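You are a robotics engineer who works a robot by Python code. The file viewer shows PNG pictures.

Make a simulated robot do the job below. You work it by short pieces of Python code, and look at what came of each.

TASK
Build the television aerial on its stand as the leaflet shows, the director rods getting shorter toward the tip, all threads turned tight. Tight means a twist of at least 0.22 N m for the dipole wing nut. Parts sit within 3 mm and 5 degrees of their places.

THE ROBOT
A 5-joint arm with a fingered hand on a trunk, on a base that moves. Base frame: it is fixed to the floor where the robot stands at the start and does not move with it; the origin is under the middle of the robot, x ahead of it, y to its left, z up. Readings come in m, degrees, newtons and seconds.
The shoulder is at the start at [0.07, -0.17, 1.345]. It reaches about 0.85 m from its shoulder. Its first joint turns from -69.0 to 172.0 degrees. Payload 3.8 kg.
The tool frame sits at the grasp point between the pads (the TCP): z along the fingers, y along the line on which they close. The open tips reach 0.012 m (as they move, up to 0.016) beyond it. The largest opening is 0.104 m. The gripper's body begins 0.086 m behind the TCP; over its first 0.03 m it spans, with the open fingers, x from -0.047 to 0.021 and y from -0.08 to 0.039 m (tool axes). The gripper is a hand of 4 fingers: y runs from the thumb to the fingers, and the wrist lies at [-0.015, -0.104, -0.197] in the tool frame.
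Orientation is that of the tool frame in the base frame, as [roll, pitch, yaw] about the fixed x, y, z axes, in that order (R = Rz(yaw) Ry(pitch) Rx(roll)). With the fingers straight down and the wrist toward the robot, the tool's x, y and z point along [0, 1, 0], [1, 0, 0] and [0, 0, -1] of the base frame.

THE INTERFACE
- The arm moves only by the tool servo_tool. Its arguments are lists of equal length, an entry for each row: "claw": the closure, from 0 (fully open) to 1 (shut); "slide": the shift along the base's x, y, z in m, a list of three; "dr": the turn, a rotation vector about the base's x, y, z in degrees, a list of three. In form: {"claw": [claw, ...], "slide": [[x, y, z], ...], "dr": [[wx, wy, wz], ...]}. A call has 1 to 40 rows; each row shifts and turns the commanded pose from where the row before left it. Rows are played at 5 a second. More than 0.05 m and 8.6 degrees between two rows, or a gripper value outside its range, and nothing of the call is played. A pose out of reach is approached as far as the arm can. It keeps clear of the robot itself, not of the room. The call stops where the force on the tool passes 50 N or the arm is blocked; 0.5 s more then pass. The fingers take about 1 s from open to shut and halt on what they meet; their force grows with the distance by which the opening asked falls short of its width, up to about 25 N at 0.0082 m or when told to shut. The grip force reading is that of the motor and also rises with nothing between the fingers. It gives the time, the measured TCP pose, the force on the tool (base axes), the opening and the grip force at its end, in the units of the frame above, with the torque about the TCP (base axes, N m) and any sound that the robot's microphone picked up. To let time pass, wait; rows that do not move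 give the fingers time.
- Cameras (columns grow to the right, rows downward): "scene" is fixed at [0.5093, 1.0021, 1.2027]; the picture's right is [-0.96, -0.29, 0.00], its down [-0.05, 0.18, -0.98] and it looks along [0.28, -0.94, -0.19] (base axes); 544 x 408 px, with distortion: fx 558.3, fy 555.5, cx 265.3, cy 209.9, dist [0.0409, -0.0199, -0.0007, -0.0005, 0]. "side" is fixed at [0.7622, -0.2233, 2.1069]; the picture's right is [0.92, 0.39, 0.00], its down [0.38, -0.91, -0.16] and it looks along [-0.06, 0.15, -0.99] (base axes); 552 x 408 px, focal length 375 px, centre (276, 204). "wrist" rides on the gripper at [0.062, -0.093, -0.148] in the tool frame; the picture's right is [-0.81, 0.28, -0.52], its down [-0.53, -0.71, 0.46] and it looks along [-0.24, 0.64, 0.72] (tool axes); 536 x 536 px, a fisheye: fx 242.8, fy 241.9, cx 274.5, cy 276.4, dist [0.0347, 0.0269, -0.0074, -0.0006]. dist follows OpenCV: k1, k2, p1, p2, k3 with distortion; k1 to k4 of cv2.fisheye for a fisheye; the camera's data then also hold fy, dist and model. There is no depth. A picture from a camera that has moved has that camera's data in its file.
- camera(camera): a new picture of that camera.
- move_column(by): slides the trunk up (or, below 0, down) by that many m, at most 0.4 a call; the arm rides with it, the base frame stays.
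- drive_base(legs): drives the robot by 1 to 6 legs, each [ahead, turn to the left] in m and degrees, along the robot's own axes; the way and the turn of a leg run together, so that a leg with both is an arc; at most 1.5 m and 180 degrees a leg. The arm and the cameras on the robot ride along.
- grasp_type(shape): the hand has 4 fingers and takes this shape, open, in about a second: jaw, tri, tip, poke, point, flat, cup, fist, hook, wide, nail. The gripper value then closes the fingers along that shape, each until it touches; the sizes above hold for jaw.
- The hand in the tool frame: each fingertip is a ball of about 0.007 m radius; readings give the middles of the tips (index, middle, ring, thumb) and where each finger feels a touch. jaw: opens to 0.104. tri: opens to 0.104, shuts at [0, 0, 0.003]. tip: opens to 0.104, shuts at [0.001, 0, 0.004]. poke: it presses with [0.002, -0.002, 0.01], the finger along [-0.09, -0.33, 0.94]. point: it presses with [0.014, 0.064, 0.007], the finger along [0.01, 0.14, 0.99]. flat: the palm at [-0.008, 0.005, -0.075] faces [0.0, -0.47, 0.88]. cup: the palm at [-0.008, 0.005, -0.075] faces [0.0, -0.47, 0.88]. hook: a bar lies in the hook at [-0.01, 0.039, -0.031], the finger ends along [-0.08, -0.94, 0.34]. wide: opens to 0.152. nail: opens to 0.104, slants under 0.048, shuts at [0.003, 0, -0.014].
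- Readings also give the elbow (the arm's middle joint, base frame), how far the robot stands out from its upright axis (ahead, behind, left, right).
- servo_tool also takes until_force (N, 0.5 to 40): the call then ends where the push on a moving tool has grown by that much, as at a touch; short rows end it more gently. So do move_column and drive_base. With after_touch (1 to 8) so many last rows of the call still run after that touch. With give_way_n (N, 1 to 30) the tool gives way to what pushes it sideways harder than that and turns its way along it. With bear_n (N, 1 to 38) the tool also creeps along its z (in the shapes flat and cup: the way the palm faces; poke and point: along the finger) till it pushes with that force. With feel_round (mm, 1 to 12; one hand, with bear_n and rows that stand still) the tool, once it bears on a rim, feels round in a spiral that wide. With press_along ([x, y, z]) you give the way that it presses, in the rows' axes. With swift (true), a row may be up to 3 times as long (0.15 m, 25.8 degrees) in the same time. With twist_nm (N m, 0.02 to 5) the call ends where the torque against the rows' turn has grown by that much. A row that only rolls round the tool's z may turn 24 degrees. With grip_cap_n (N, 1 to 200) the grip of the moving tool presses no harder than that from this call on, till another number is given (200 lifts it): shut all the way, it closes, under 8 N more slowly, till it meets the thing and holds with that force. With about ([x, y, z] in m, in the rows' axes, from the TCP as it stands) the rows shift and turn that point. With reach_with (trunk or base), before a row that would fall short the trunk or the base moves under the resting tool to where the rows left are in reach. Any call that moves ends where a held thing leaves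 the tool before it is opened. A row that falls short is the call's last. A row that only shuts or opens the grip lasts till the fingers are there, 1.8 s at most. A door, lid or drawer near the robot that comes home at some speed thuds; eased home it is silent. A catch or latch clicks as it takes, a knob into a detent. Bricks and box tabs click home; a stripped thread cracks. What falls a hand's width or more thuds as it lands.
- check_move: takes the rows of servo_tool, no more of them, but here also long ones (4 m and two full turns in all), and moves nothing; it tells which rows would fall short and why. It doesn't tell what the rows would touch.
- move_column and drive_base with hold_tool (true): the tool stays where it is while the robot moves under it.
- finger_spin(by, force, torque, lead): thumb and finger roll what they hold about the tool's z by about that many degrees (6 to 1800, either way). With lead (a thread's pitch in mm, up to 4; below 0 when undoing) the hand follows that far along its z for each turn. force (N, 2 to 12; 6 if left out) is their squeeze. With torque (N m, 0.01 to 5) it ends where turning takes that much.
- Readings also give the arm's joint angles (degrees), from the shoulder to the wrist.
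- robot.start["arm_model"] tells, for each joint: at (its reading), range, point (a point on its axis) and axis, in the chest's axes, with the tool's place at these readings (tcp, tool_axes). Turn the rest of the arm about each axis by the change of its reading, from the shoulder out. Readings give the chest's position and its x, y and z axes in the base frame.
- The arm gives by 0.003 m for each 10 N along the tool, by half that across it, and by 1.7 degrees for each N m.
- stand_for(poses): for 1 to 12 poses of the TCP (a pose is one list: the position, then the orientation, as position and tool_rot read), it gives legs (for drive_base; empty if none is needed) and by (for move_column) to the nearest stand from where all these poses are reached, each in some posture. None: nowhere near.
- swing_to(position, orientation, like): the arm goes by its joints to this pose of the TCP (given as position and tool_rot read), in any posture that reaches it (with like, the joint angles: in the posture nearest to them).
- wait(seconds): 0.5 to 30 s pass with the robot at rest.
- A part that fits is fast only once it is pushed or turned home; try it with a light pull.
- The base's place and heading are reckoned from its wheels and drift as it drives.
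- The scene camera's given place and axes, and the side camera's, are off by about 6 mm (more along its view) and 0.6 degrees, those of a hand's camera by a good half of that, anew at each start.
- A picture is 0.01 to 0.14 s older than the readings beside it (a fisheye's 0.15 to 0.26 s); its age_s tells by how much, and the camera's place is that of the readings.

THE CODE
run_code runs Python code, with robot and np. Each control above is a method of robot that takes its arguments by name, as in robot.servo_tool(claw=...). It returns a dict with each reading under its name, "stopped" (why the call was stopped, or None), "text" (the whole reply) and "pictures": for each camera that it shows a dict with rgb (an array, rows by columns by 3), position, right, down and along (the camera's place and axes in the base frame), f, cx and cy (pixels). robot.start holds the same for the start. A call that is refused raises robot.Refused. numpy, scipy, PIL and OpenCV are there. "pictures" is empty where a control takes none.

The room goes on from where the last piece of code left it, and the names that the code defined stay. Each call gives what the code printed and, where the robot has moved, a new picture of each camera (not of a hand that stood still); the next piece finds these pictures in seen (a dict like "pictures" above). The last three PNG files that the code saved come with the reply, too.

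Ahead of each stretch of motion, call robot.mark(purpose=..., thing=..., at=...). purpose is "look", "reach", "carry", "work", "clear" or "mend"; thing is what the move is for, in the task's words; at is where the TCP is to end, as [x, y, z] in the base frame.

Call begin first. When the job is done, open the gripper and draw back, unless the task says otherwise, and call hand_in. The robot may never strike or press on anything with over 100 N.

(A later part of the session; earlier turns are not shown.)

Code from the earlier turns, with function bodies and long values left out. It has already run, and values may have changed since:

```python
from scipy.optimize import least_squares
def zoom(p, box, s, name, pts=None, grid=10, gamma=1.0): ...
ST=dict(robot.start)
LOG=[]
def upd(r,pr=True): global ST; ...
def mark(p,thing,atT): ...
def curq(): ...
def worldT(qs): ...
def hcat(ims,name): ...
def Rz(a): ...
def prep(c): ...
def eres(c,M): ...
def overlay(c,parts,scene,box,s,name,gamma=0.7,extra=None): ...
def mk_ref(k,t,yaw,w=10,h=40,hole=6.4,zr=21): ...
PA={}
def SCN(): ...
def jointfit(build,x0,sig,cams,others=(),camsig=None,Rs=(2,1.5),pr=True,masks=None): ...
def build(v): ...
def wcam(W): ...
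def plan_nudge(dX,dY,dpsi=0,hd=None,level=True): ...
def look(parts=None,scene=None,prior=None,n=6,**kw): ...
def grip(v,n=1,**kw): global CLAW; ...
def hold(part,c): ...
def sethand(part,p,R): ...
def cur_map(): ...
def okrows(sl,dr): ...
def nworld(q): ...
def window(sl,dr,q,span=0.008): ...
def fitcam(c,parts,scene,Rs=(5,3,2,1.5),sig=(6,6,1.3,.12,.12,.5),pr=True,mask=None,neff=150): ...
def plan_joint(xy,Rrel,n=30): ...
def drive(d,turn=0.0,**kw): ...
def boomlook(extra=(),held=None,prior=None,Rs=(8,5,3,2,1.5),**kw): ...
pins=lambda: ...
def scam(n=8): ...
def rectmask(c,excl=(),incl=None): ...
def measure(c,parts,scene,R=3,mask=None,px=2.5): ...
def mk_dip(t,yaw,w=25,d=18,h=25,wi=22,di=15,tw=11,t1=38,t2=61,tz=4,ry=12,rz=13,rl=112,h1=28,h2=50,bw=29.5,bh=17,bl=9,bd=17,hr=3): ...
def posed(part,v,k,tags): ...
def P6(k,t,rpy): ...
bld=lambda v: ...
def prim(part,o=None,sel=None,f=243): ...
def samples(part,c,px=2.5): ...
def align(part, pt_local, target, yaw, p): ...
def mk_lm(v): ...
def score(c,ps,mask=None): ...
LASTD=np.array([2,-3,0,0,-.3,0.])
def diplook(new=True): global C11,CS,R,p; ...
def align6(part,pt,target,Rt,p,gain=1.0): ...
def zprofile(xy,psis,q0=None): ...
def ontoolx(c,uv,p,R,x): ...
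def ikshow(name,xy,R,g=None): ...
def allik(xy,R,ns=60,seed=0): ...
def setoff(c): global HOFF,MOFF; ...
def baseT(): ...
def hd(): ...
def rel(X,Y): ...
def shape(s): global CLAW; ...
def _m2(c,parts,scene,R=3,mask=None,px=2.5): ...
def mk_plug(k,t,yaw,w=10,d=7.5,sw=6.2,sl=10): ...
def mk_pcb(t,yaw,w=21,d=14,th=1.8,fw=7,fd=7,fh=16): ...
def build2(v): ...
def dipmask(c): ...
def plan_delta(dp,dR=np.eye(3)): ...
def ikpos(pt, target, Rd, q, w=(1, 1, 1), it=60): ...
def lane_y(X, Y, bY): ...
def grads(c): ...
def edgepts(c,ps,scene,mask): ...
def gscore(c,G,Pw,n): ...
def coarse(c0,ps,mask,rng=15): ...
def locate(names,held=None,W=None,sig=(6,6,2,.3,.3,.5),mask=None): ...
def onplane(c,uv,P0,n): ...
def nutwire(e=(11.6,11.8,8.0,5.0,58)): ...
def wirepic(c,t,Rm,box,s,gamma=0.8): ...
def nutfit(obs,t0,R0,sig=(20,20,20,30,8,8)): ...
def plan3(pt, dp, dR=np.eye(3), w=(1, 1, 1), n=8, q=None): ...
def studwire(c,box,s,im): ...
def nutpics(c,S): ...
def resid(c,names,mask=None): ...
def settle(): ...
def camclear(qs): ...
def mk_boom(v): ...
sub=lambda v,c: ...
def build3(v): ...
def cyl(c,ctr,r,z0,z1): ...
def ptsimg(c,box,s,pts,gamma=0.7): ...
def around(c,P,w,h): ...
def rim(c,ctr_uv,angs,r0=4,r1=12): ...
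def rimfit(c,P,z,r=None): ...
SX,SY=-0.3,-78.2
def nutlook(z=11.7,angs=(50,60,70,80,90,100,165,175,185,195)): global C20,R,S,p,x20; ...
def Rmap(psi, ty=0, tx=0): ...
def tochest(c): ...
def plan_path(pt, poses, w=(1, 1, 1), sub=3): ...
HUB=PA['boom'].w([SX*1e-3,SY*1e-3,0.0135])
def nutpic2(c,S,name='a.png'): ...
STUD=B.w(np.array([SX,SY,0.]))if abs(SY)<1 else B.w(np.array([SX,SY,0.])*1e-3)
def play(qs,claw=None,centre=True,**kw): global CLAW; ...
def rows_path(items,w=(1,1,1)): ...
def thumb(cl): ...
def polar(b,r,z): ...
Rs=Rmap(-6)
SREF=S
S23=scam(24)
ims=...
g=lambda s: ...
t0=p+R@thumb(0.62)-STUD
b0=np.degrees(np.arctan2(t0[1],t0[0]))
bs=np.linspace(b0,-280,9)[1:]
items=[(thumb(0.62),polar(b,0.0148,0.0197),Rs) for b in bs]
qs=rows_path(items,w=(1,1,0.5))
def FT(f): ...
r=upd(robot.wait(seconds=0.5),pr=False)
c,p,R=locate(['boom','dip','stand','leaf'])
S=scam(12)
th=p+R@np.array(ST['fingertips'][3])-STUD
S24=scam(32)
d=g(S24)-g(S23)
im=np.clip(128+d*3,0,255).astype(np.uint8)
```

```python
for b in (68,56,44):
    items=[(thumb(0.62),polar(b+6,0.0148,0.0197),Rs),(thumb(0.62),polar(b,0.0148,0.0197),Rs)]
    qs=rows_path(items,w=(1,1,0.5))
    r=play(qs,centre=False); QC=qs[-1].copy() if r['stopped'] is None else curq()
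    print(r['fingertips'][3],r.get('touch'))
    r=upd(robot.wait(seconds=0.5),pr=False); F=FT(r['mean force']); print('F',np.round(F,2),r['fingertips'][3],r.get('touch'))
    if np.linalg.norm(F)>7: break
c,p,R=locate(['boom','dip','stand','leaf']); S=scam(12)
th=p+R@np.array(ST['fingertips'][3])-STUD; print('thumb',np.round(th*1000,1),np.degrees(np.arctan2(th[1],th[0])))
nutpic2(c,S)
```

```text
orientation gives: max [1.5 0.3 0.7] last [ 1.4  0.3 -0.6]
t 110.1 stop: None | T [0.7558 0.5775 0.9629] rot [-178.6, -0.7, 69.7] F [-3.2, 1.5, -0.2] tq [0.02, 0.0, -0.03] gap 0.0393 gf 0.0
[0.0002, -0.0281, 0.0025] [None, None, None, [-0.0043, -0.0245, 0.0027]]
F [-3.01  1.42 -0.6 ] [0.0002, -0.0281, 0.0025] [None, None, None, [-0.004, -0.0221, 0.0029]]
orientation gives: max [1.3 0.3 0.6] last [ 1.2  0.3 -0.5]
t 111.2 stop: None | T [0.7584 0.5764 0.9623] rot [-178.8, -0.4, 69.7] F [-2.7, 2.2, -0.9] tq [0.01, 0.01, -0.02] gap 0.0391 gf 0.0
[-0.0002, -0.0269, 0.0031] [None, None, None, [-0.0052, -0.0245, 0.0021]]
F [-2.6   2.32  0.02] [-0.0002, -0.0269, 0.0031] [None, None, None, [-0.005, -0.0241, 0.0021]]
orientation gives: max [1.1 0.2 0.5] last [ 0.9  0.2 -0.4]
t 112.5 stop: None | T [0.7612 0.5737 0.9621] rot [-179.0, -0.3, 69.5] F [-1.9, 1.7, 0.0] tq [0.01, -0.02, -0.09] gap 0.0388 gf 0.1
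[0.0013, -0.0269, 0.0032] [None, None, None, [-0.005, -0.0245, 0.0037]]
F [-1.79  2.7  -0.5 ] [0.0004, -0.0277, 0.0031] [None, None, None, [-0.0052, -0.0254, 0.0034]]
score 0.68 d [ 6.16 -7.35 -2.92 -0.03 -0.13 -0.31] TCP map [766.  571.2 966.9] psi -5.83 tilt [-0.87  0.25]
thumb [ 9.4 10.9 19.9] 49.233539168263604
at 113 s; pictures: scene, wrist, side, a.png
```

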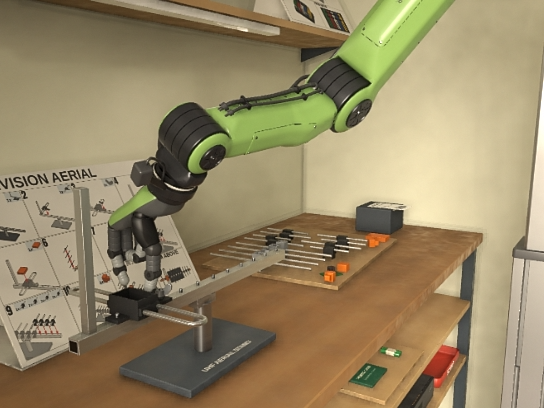

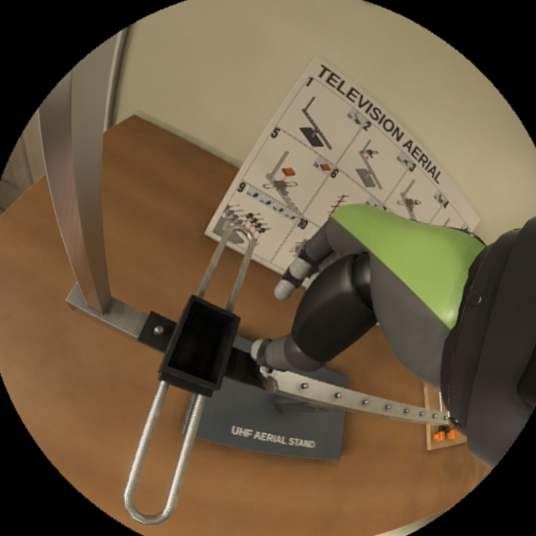

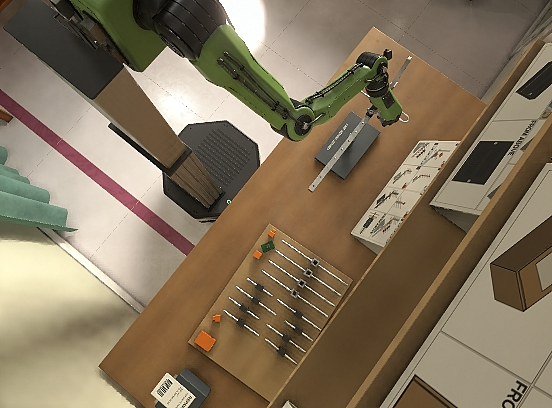

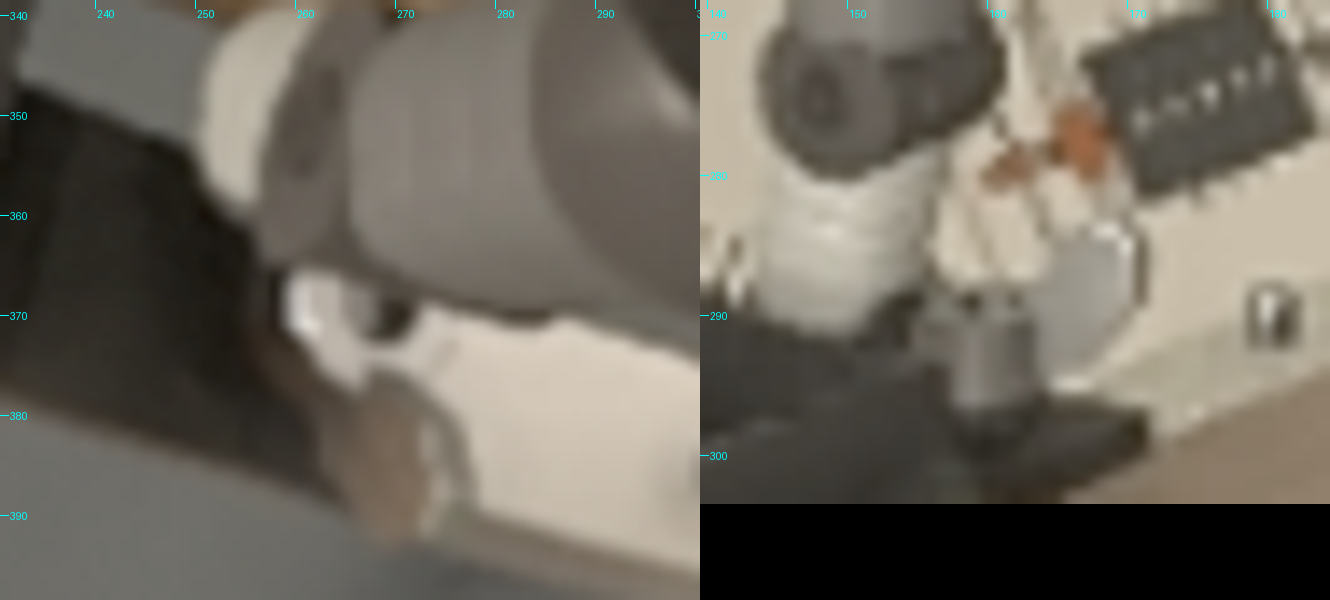

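```python
fP,fR=tochest(c)
TH_=np.array([0,-0.028,0.0028])
def stroke(b0,b1,z,r=0.0146):
    n=max(1,int(np.ceil((b0-b1)/29))); return [(TH_,polar(b,r,z),Rs) for b in np.linspace(b0,b1,n+1)[1:]]
def hop(z,zt):
    return [(TH_,STUD+np.array(v),Rs) for v in [(0.0145,0.003,z+0.006),(0.008,0.003,zt-0.002),(-0.004,-0.001,zt),(-0.0135,-0.005,zt-0.004),(-0.0150,-0.0045,z)]]
items=stroke(44,-8,0.0192)+hop(0.019,0.034)+stroke(197,-8,0.019)+hop(0.0188,0.0335)+stroke(197,-8,0.0186)
qs=rows_path(items,w=(1,1,0.5)); print(len(items))
mark('work','dipole wing nut',worldT(qs[-1])[0])
r=play(qs,centre=False,until_force=8); QC=qs[-1].copy() if r['stopped'] is None else curq()
r=upd(robot.wait(seconds=0.5),pr=False); F=FT(r['mean force']); print('F',np.round(F,2),r['fingertips'][3],r.get('touch'))
c,p,R=locate(['boom','dip','stand','leaf']); S=scam(16)
th=p+R@np.array(ST['fingertips'][3])-STUD; print('thumb',np.round(th*1000,1),np.degrees(np.arctan2(th[1],th[0])))
nutpic2(c,S); print(np.round(g(S)[285:301,156:167]).astype(int))
```

```text
orientation gives: max [2.  0.4 0.8] last [-0.2 -0.   0.1]
28
t 122.5 stop: None | T [0.7655 0.5631 0.961 ] rot [-179.9, -0.2, 69.5] F [1.2, 3.3, -0.1] tq [-0.03, 0.04, -0.06] gap 0.037 gf 0.0
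F [0.86 3.51 0.12] [-0.0012, -0.0248, 0.0027] [None, None, None, [-0.007, -0.0319, -0.0035]]
score 0.67 d [ 5.93 -6.55 -2.9  -0.26 -0.09 -0.31] TCP map [772.  560.2 964.5] psi -6.08 tilt [0.06 0.07]
thumb [18.3 -1.9 17.5] -5.9746010929342255
[[ 98  85 101 153 143 151 167 168 144 110 166]
 [ 83  65  94 127 122 125 169 167 168  98 151]
 [ 46  35  73  94  93  98 168 167 169 148  95]
 [ 29  39  94 159 160 131 160 171 171 171  82]
 [ 37  53  65  96 100  80  88 112 138 171 151]
 [ 57  58  45  75  91  74  66 103  91 155 172]
 [ 71  56  57  80  88  79  89  79  66 145 173]
 [ 87  70  86  95  79  74  73  58  62 141 172]
 [ 53  66  95  89  65  66  77  61  63 141 173]
 [ 29  51  98  88  66  67  80  64  63 144 178]
 [ 30  43  98  90  70  70  78  62  60 121 156]
 [ 29  39  91  81  67  69  71  54  53  58  69]
 [ 30  38  87  71  50  50  50  32  32  38  40]
 [ 31  27  30  45  39  28  24  20  33  41  46]
 [ 31  29  19  20  19  18  20  28  33  40  43]
 [ 30  31  23  18  19  19  24  28  29  30  31]]
at 123 s; pictures: scene, wrist, side, a.png
```

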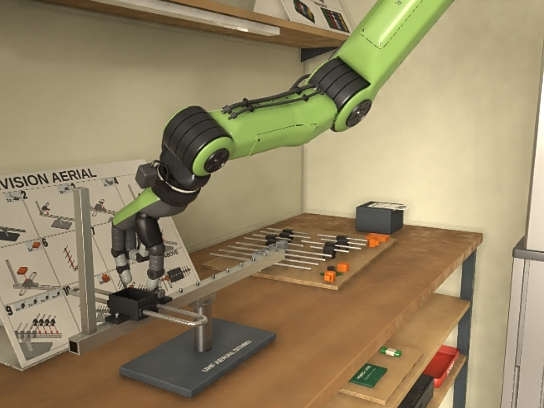

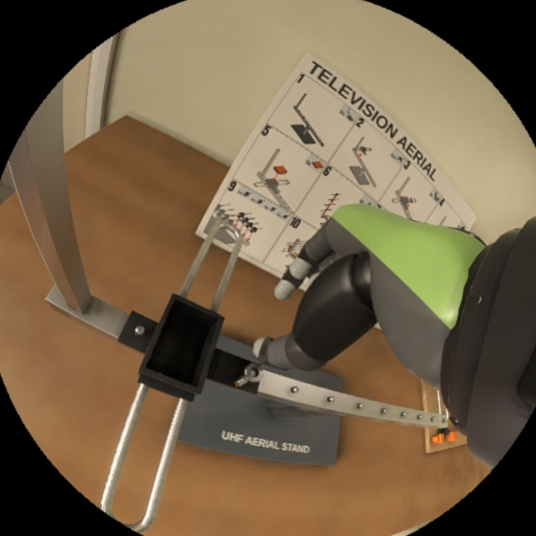

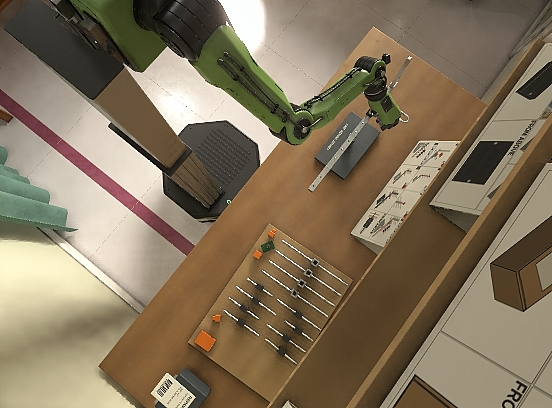

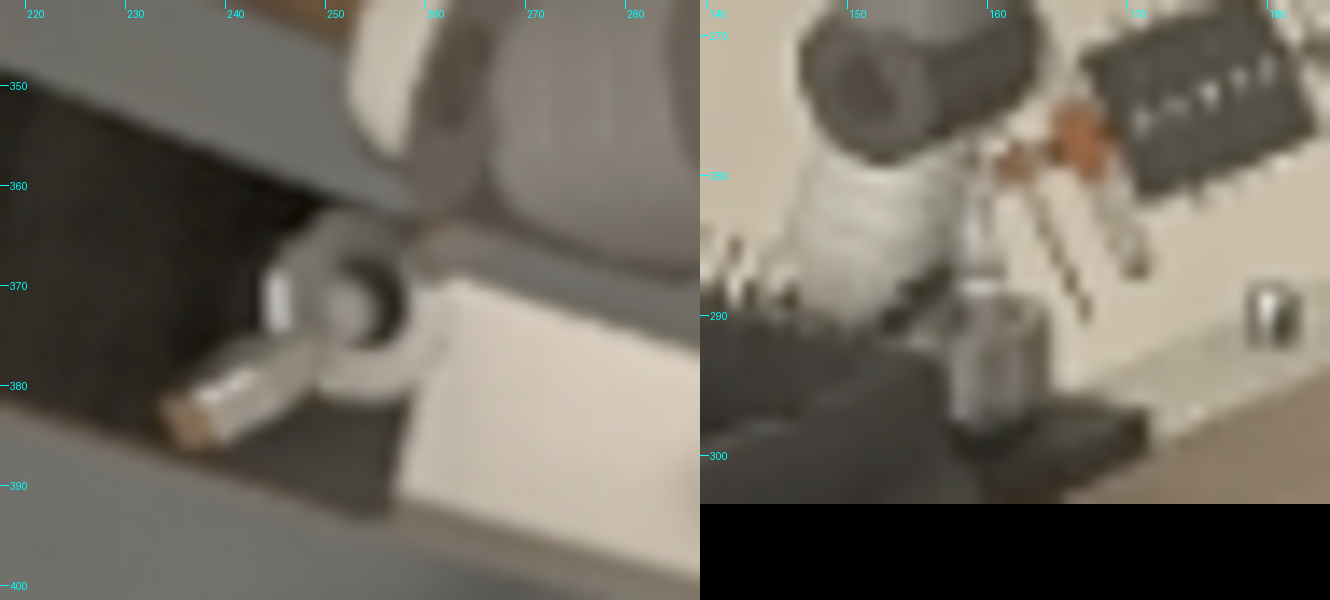

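```python
fP,fR=tochest(c)
qs=rows_path(hop(0.018,0.0325),w=(1,1,0.5))
mark('work','dipole wing nut',worldT(qs[-1])[0])
r=play(qs,centre=False); QC=qs[-1].copy() if r['stopped'] is None else curq()
items=stroke(197,-8,0.018)+hop(0.0178,0.032)+stroke(197,-8,0.0175)+hop(0.0172,0.0315)+stroke(197,-8,0.017)
qs=rows_path(items,w=(1,1,0.5)); print(len(items))
r=play(qs,centre=False,until_force=8); QC=qs[-1].copy() if r['stopped'] is None else curq()
r=upd(robot.wait(seconds=0.5),pr=False); F=FT(r['mean force']); print('F',np.round(F,2),r['fingertips'][3],r.get('touch'))
c,p,R=locate(['boom','dip','stand','leaf']); S=scam(16)
th=p+R@np.array(ST['fingertips'][3])-STUD; print('thumb',np.round(th*1000,1),np.degrees(np.arctan2(th[1],th[0])))
nutpic2(c,S); print(np.round(g(S)[285:301,156:167]).astype(int))
```

```text
orientation gives: max [1.4 0.2 0.4] last [ 1.4  0.2 -0.4]
t 124.7 stop: None | T [0.7361 0.5569 0.961 ] rot [-178.7, -0.2, 69.8] F [-0.6, -1.6, -0.2] tq [0.02, -0.02, -0.03] gap 0.039 gf 0.0
orientation gives: max [2.1 0.4 0.8] last [-0.1 -0.   0. ]
34
t 135.6 stop: None | T [0.7669 0.5616 0.9606] rot [179.9, -0.1, 69.4] F [2.2, 2.8, 1.8] tq [-0.01, 0.01, -0.07] gap 0.0361 gf 0.0
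F [1.06 2.29 0.38] [-0.001, -0.0247, 0.0023] [None, None, None, [-0.0074, -0.0331, -0.0019]]
score 0.66 d [ 7.21 -6.63 -1.51 -0.25 -0.1  -0.4 ] TCP map [772.2 558.2 964.7] psi -5.97 tilt [ 0.12 -0.26]
thumb [18.6 -3.7 18.1] -11.380201042827748
[[122 100  81  59 194 253 156  85 139 110 165]
 [114  73  40  38 189 254 153  87 168  98 150]
 [ 86  55  41  49 194 253 146  90 172 147  94]
 [ 66  56  57  64 201 252  94  91 172 169  83]
 [ 28  80  71  64 201 250  71 113 171 171 149]
 [ 50 184 150  80 156 181  65 100 143 169 171]
 [ 53 106  92  65  74  69  62  85  82 152 173]
 [ 61 104  96  67  72  99 102  87  74 144 171]
 [ 34  86  99  72  77  59  57  64  73 144 172]
 [ 28  46  73  67  66  58  55  64  70 146 177]
 [ 31  41  75  69  62  57  58  62  65 122 156]
 [ 31  37  76  70  57  51  45  51  57  62  68]
 [ 30  37  77  74  59  43  37  49  57  48  41]
 [ 31  32  54  75  55  40  40  47  41  40  47]
 [ 31  28  26  35  26  22  24  27  31  40  42]
 [ 31  31  25  19  17  17  24  28  29  31  31]]
at 137 s; pictures: scene, wrist, side, a.png
```

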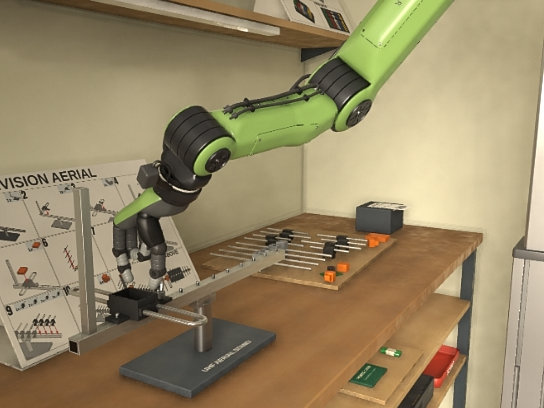

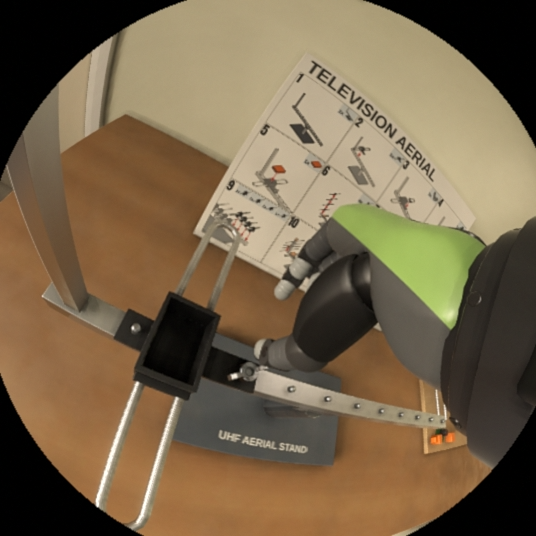

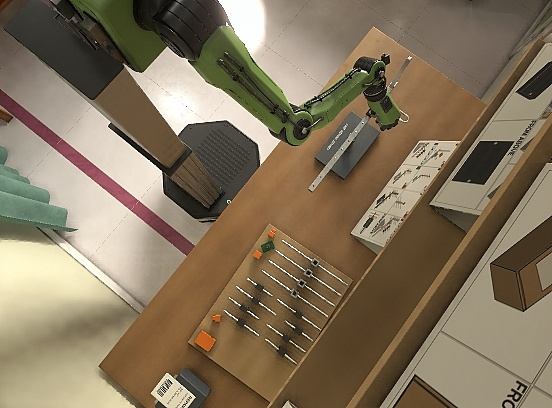

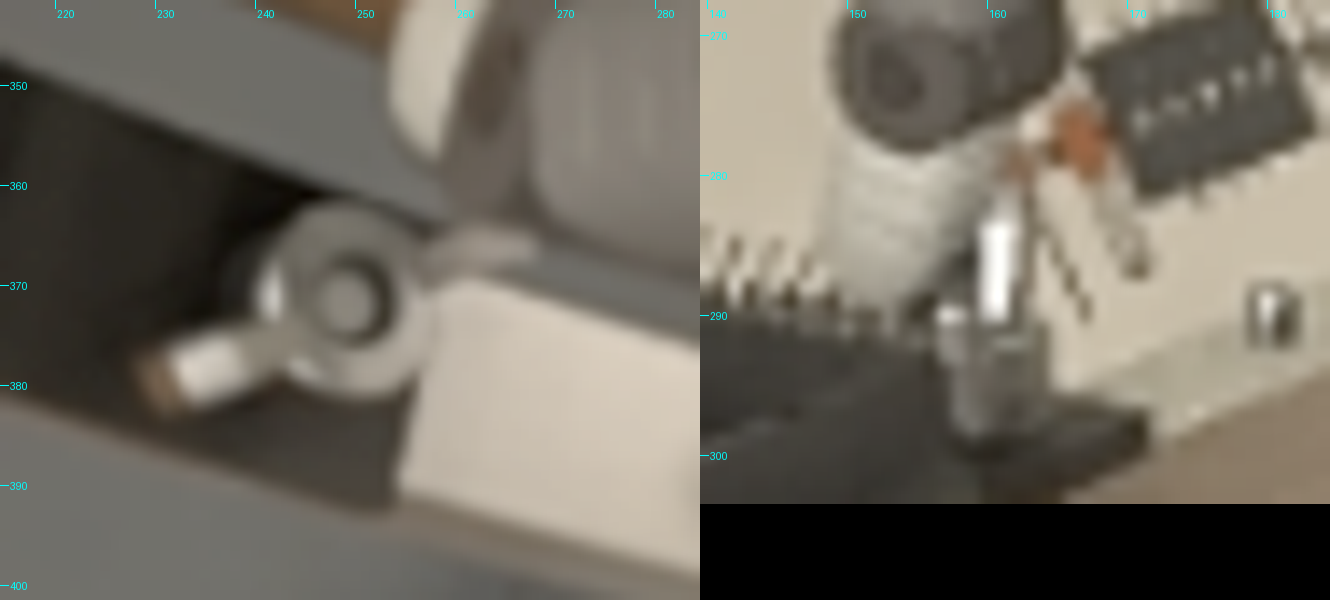

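```python
fP,fR=tochest(c)
qs=rows_path(hop(0.017,0.031),w=(1,1,0.5))
mark('work','dipole wing nut',worldT(qs[-1])[0])
r=play(qs,centre=False); QC=qs[-1].copy() if r['stopped'] is None else curq()
items=stroke(197,-8,0.0168)+hop(0.0168,0.0305)+stroke(197,-8,0.0165)
qs=rows_path(items,w=(1,1,0.5)); print(len(items))
r=play(qs,centre=False,until_force=7.5); QC=qs[-1].copy() if r['stopped'] is None else curq()
r=upd(robot.wait(seconds=0.5),pr=False); F=FT(r['mean force']); print('F',np.round(F,2),r['fingertips'][3],r.get('touch'))
c,p,R=locate(['boom','dip','stand','leaf']); S=scam(16)
th=p+R@np.array(ST['fingertips'][3])-STUD; print('thumb',np.round(th*1000,1),np.degrees(np.arctan2(th[1],th[0])))
nutpic2(c,S); print(np.round(g(S)[285:301,156:167]).astype(int))
```

```text
orientation gives: max [1.5 0.2 0.4] last [ 1.5  0.2 -0.4]
t 138.0 stop: None | T [0.7356 0.5569 0.9583] rot [-178.6, -0.5, 69.5] F [-0.6, -0.4, -0.1] tq [-0.03, -0.01, -0.01] gap 0.0394 gf 0.0
orientation gives: max [2.2 0.4 0.8] last [-0. -0.  0.]
21
t 144.3 stop: stopped in row 20: the force on the tool changed by as much as was asked; the commanded pose now lies on the row's line, as far along as the tool got | T [0.7503 0.5752 0.9577] rot [-178.1, -0.4, 70.2] F [-7.3, 1.0, 0.0] tq [0.01, 0.03, 0.05] gap 0.0402 gf 0.1
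F [-8.43 -0.19 -0.83] [0.0009, -0.0287, 0.0036] [None, None, None, [0.0002, -0.0231, 0.0033]]
score 0.65 d [ 7.13 -7.78 -2.42 -0.22 -0.08 -0.28] TCP map [754.6 572.3 961.9] psi -5.07 tilt [-1.72  0.3 ]
thumb [-2.9 12.2 14.9] 103.56044939739654
[[ 58  68  93 137 151 137 113 106 102  78 159]
 [138 148 147 154 141 128 105 117 107  71  73]
 [181 177 156 146 138 131 112 123 108  82  47]
 [162 163 153 138 127 112 116 103 133  71  41]
 [161 151 144 127 123 126 101  66 150  78  41]
 [160 143 139 129 119 106  80  73 122  60  42]
 [141 130 122 110 108 103  75  76  74  43  43]
 [126 115 112 112 112 103  74  77  72  51  45]
 [ 69 108 109 108 102  78  49  45  56  51  46]
 [ 31  62  96  78  42  32  37  46  55  42  26]
 [ 31  46  47  36  31  34  37  43  51  37  64]
 [ 31  34  25  32  31  31  34  36  45  37  61]
 [ 31  31  30  31  30  25  29  33  44  38  34]
 [ 32  32  28  24  32  25  29  30  33  36  38]
 [ 32  31  18  10  25  24  24  23  25  32  35]
 [ 30  29  23  19  20  20  23  24  25  30  30]]
at 145 s; pictures: scene, wrist, side, a.png
```

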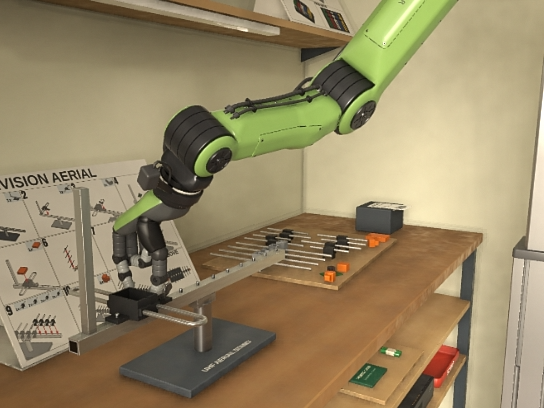

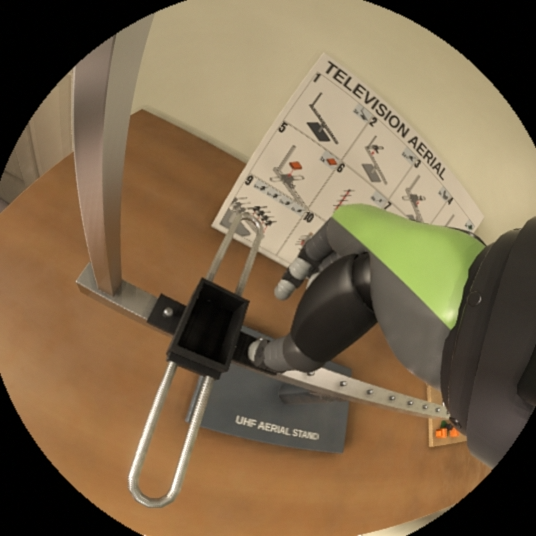

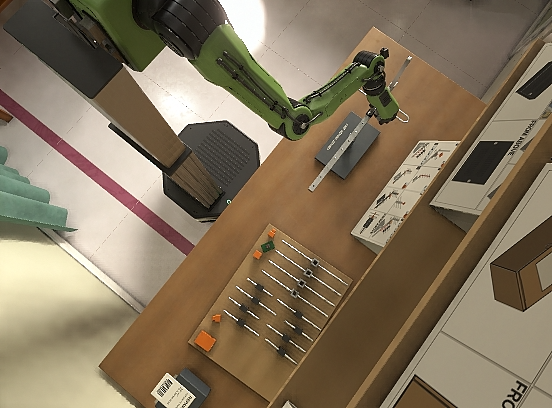

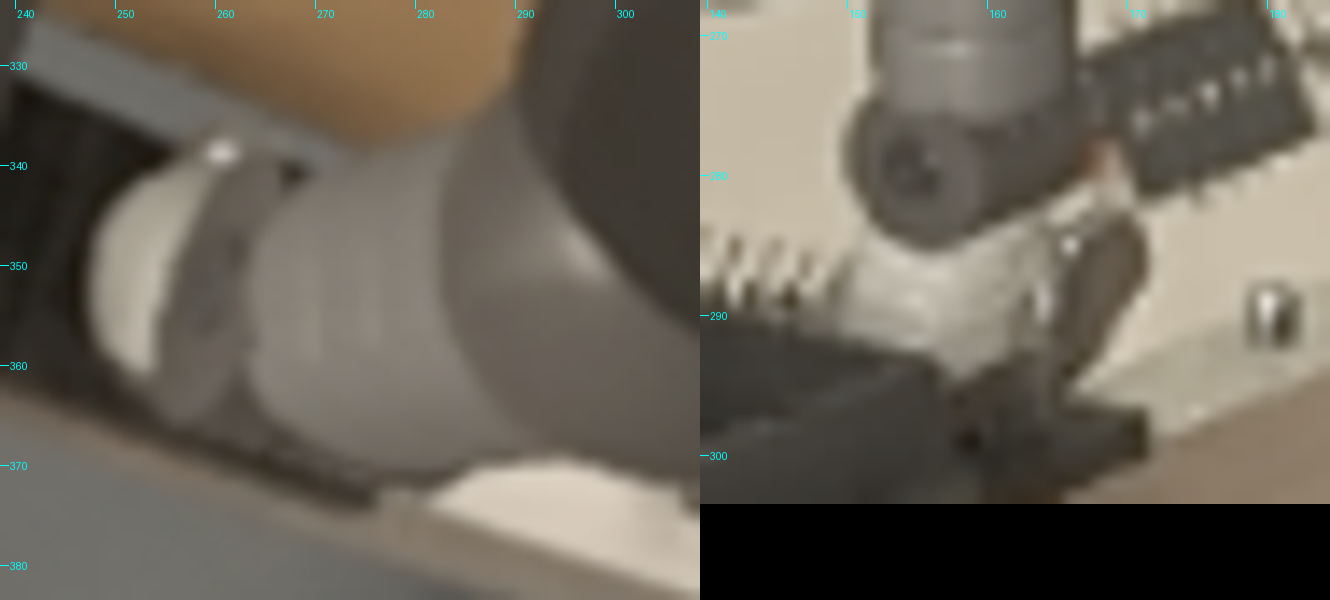

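```python
def standshift(S,S0=S23):
    out=[]
    for box in [(70,183,92,230),(125,355,200,400),(235,248,290,290),(105,288,140,325)]:
        a=g(S0)[box[1]:box[3],box[0]:box[2]]; b=g(S)[box[1]:box[3],box[0]:box[2]]; gy,gx=np.gradient((a+b)/2)
        A_=np.c_[gx.ravel(),gy.ravel(),np.ones(a.size),a.ravel()]; x=np.linalg.lstsq(A_,(a-b).ravel(),rcond=None)[0]; out.append(np.round(x[:2],2).tolist())
    print('shift px (post top, stand plate, boom tip, box)',out)
standshift(S)
def nuttorque(r,p,R):
    F=FT(r['mean force']); t=r.get('touch')
    if not t or t[3] is None: print('no touch',F); return
    cp=p+R@np.array(t[3])-STUD; bc=p+R@np.array(r['fingertips'][3])-STUD
    tz=lambda a:a[0]*F[1]-a[1]*F[0]
    print('F',np.round(F,1),'contact',np.round(cp*1000,1),'ball',np.round(bc*1000,1),'torque by contact %.3f by ball %.3f by sensor %.3f'%(tz(cp),tz(bc),r['ft_torque'][2]+tz(p-STUD)))
nuttorque(r,p,R)
QC=curq(); fP,fR=tochest(c)
t0=p+R@TH_-STUD; b0=np.degrees(np.arctan2(t0[1],t0[0])); r0=np.hypot(*t0[:2]); print(b0,r0,t0[2])
items=[(TH_,polar(b0-6*k,min(0.0152,r0+0.0009*k),min(0.0165,t0[2]+0.0003*k)),R) for k in range(1,13)]
qs=rows_path(items,w=(1,1,0.5))
mark('work','dipole wing nut',worldT(qs[-1])[0])
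r=play(qs,centre=False,until_force=7,grip_cap_n=200); QC=qs[-1].copy() if r['stopped'] is None else curq()
r=upd(robot.wait(seconds=0.5),pr=False)
c,p,R=locate(['boom','dip','stand','leaf']); S=scam(16); standshift(S); nuttorque(r,p,R); nutpic2(c,S)
```

```text
shift px (post top, stand plate, boom tip, box) [[-0.01, 0.02], [-0.08, -0.02], [-0.0, 0.01], [-0.02, 0.01]]
F [-8.4 -0.2 -0.8] contact [ 2.6 11.  15.1] ball [-2.9 12.2 14.9] torque by contact 0.092 by ball 0.103 by sensor 0.069
101.57335894407747 0.01147238383516913 0.01571602194930144
orientation gives: max [1.1 0.3 0.5] last [-1.1 -0.3  0.5]
t 148.2 stop: stopped in row 12: the force on the tool changed by as much as was asked; the commanded pose now lies on the row's line, as far along as the tool got | T [0.7654 0.5768 0.9589] rot [-179.0, -0.6, 69.6] F [-3.4, 7.7, -2.7] tq [-0.01, -0.06, -0.13] gap 0.0363 gf 0.0
score 0.26 d [-6.77 -8.49 -0.81 -0.29  0.22 -0.34] TCP map [756.8 573.4 966.7] psi -5.67 tilt [-1.16  0.33]
shift px (post top, stand plate, boom tip, box) [[0.23, 0.11], [-0.93, -0.23], [0.33, 0.14], [-0.47, -0.3]]
F [-4.5  6.5 -2.5] contact [ 7.4  9.3 21. ] ball [ 2.7 12.3 20.7] torque by contact 0.089 by ball 0.073 by sensor 0.115
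at 149 s; pictures: scene, wrist, side, a.png
```

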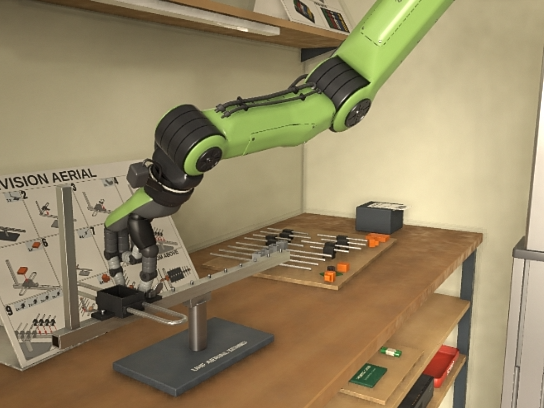

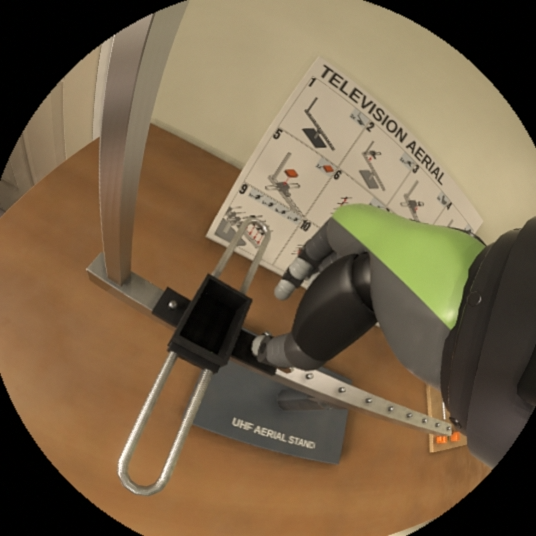

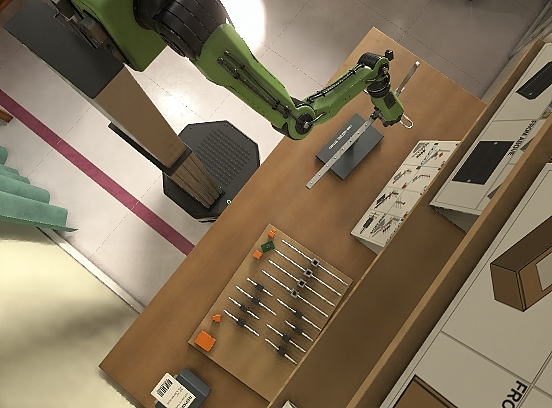

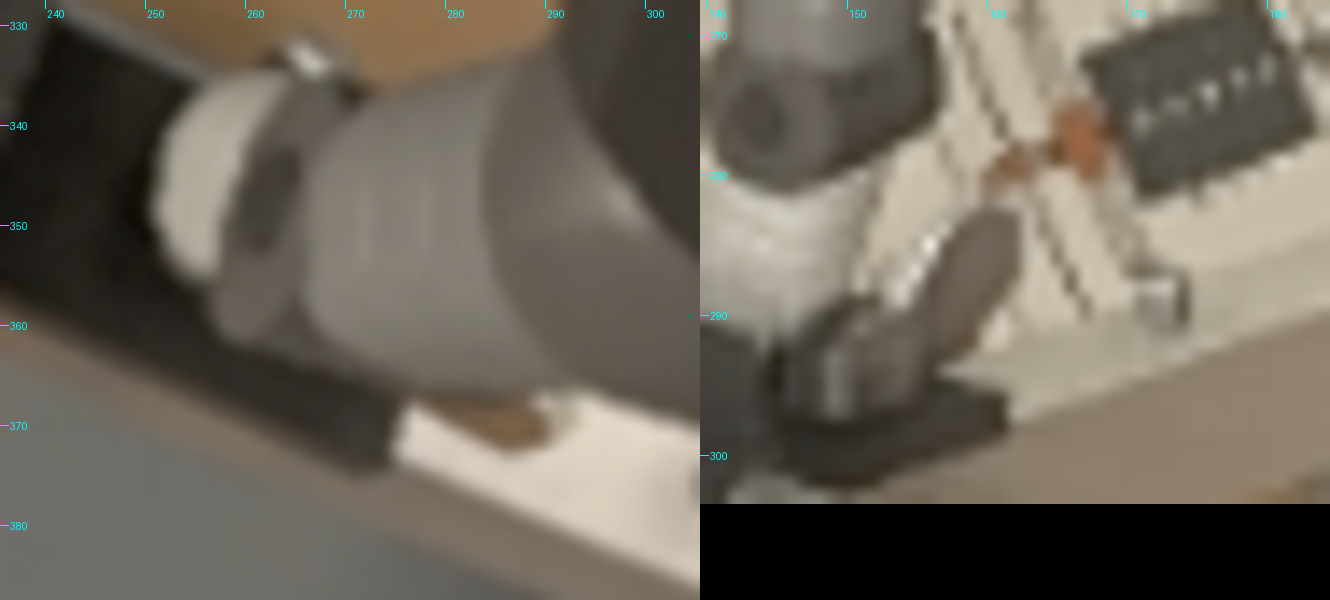

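```python
GRP=['boom','dip','stand']
def movegroup(base,x,names):
    c0=base['stand'][0]; Rg=Rz(x[2]) if abs(x[2])>1e-9 else np.eye(3)
    for k in names:
        t0,R0=base[k]; PA[k].t=c0+Rg@(t0-c0)+np.array([x[0],x[1],0])*1e-3; PA[k].R=Rg@R0
def fitgroup(cs,x0=(0,0,0),names=None,fit=None,Rs=(6,4,2.5,1.5),pr=True):
    names=names or GRP; fit=fit or names
    base={k:(PA[k].t.copy(),PA[k].R.copy()) for k in names}; x=np.array(x0,float)+1e-6; ps=[PA[k] for k in fit]
    for R_ in Rs:
        movegroup(base,x,names); Ms=[measure(cc,ps,SCN(),R_,None,px=1.5) for cc in cs]
        def f(x): movegroup(base,x,names); return np.concatenate([eres(cc,M)/(R_/5) for cc,M in zip(cs,Ms)])
        x=least_squares(f,x,loss='cauchy',f_scale=1.2).x
    movegroup(base,x,names); e=np.concatenate([eres(cc,M) for cc,M in zip(cs,Ms)])
    if pr: print('group',np.round(x,2),'n',len(e),'med %.2f in %.2f'%(np.median(np.abs(e)),(np.abs(e)<0.5).mean()))
    return x,base
for k in GRP: print(k,PA[k].info())
ORIG={k:(PA[k].t.copy(),PA[k].R.copy()) for k in GRP}
# bias of the scene fit at the old pose
xb,base=fitgroup([S23],Rs=(2.5,1.5)); movegroup(base,(0,0,0),GRP)
best=None
for x0 in [(7,0,-4),(7,-3,-4),(5,0,-3.5),(8,2,-4.5),(6,-2,-5)]:
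    x,base=fitgroup([S],x0); sc=score(S,[PA[k] for k in GRP],None); print(sc); movegroup(base,(0,0,0),GRP)
    if best is None or sc>best[0]: best=(sc,x)
movegroup(base,best[1]-xb,GRP)
overlay(S,[PA[k] for k in GRP],SCN(),(40,170,310,405),4,'a.png')
c,p,R=locate(['boom','dip','stand','leaf'])
STUD=PA['boom'].w(np.array([SX,SY,0.])*1e-3); HUB=STUD+[0,0,0.012]; print(STUD,PA['boom'].info())
overlay(c,[PA[k] for k in GRP+['leaf']],SCN(),(40,40,480,510),2.4,'b.png')
nuttorque(r,p,R)
```

```text
boom boom t=[728.2 641.7 944.3] rpy=[0.   0.   0.76]
dip dip t=[728.6 614.2 943.5] rpy=[-0.13  0.25  0.36]
stand stand t=[728.2 641.7 944.3] rpy=[0.   0.   0.76]
group [ 0.18 -0.14 -0.03] n 1266 med 0.24 in 0.75
group [ 9.45  2.3  -2.95] n 955 med 0.53 in 0.47
0.24502486755620828
group [ 5.26  1.16 -2.19] n 810 med 0.51 in 0.49
0.22138560599879695
group [ 5.56  1.73 -2.3 ] n 808 med 0.51 in 0.48
0.2142923081934225
group [ 9.54  2.25 -3.03] n 969 med 0.54 in 0.47
0.24297736941659104
group [ 5.21  2.06 -3.19] n 791 med 0.50 in 0.50
0.20823594308013413
score 0.61 d [-4.88 -5.94 -3.45 -0.12 -0.12  1.89] TCP map [758.7 575.9 964. ] psi -3.43 tilt [-0.85  0.46]
[0.7343 0.566  0.9443] boom t=[737.5 644.2 944.3] rpy=[ 0.    0.   -2.16]
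F [-4.5  6.5 -2.5] contact [ 4.   8.5 18.3] ball [-0.7 11.3 17.9] torque by contact 0.064 by ball 0.046 by sensor 0.093
at 149 s; pictures: a.png, b.png
```

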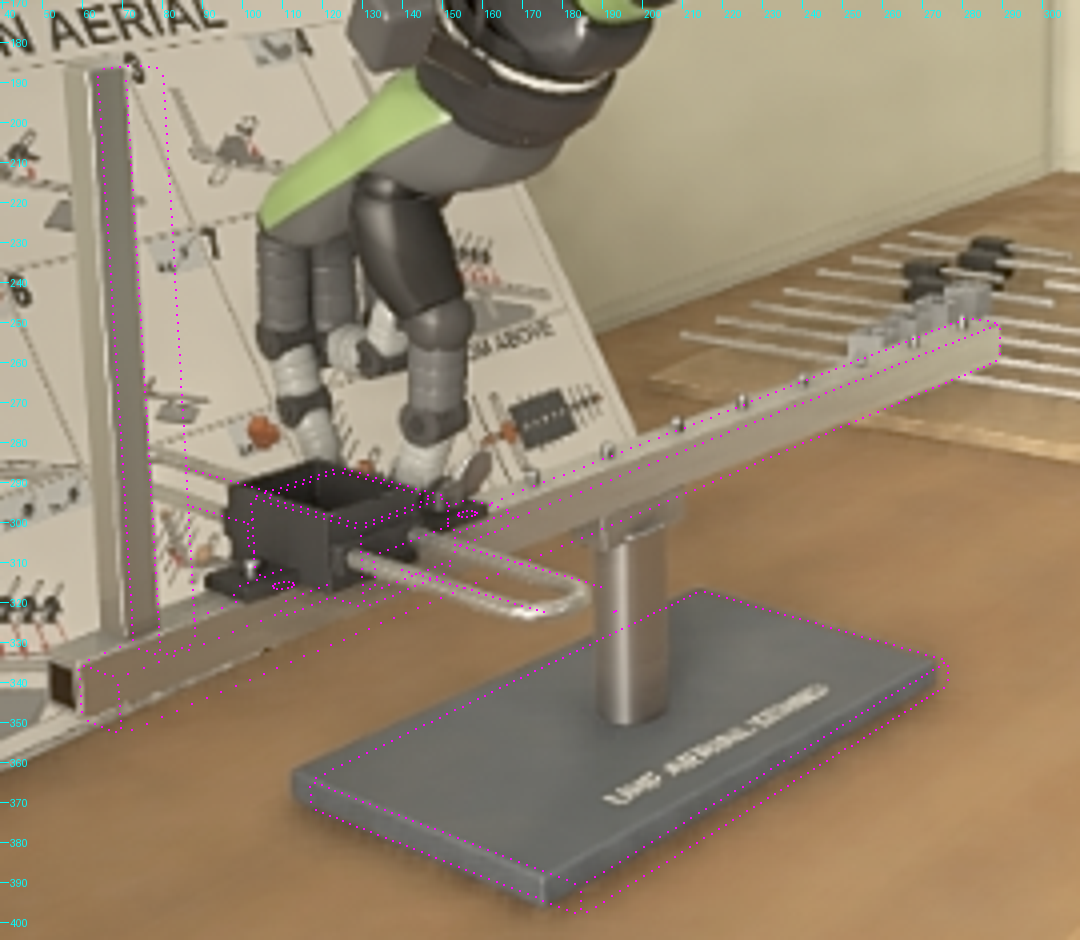

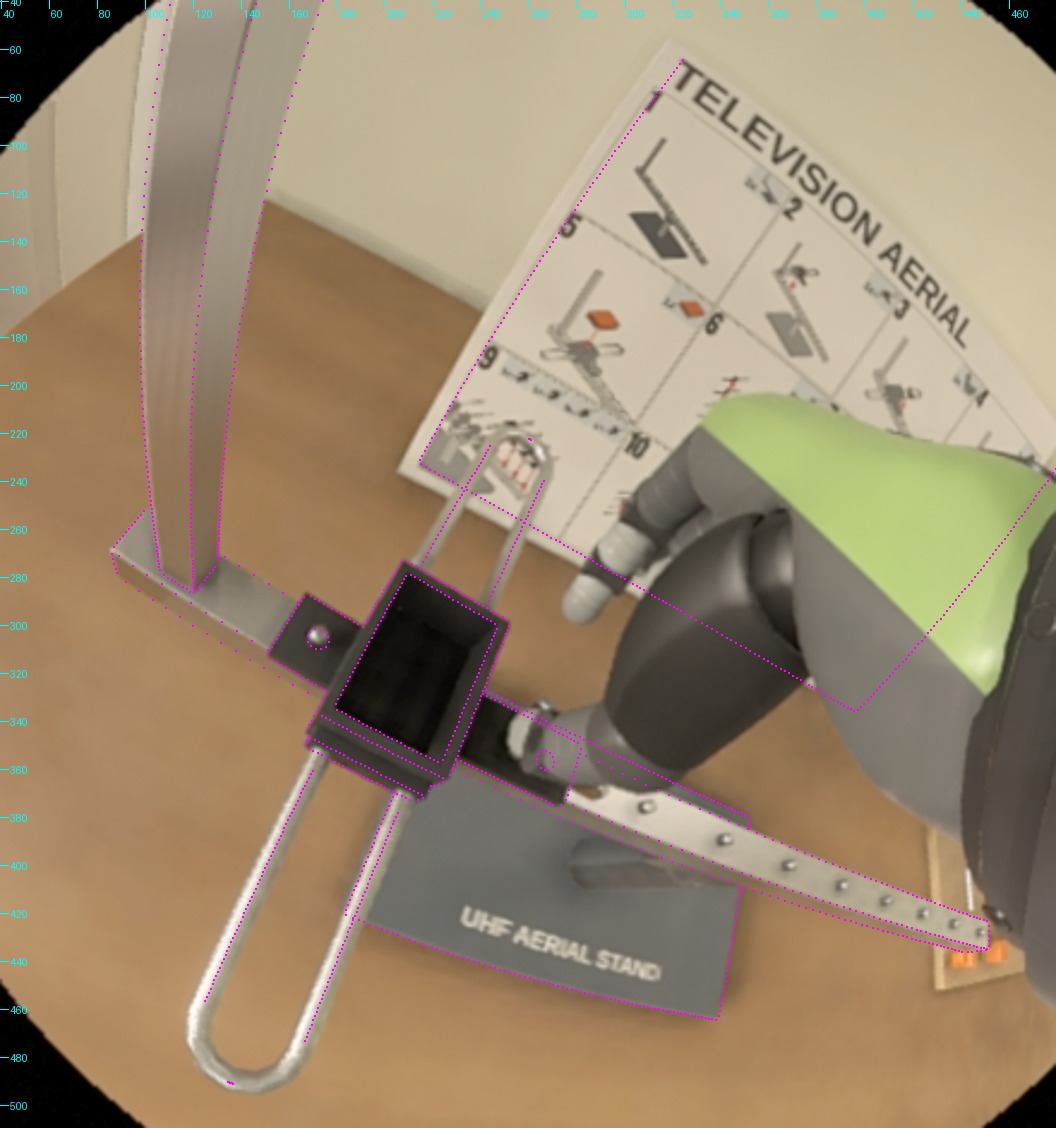

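```python
dd=np.array([7.0,-7.3,0])*1e-3-np.r_[c['d'][:2],0]*1e-3; dy=-0.33-c['d'][5]; Rg=Rz(dy)
for k in GRP: PA[k].t=p+dd+Rg@(PA[k].t-p); PA[k].R=Rg@PA[k].R
print(PA['boom'].info())
x,base=fitgroup([S],(0,0,0),Rs=(3,2,1.5)); print(score(S,[PA[k] for k in GRP],None)); movegroup(base,x-xb,GRP); print(PA['boom'].info())
overlay(S,[PA[k] for k in GRP],SCN(),(40,170,310,405),4,'a.png')
LASTD[:]=[7,-7.3,-2,-0.2,-0.1,-0.33]
c,p,R=locate(['boom','dip','stand','leaf'])
STUD=PA['boom'].w(np.array([SX,SY,0.])*1e-3); HUB=STUD+[0,0,0.012]; print(STUD)
overlay(c,[PA[k] for k in GRP+['leaf']],SCN(),(40,40,480,510),2.4,'b.png')
nuttorque(r,p,R); S25=S
```

```text
boom t=[752.1 643.6 944.3] rpy=[ 0.    0.   -4.38]
group [-0.03 -0.67 -0.07] n 1255 med 0.28 in 0.70
0.5931087149538549
boom t=[751.9 643.1 944.3] rpy=[ 0.    0.   -4.42]
score 0.66 d [ 6.77 -7.87 -3.49 -0.15 -0.12 -0.37] TCP map [770.4 574.  964. ] psi -5.70 tilt [-0.82  0.46]
[0.7455 0.5651 0.9443]
F [-4.5  6.5 -2.5] contact [ 4.4  8.4 18.2] ball [-0.3 11.3 17.9] torque by contact 0.066 by ball 0.049 by sensor 0.091
at 149 s; pictures: a.png, b.png
```

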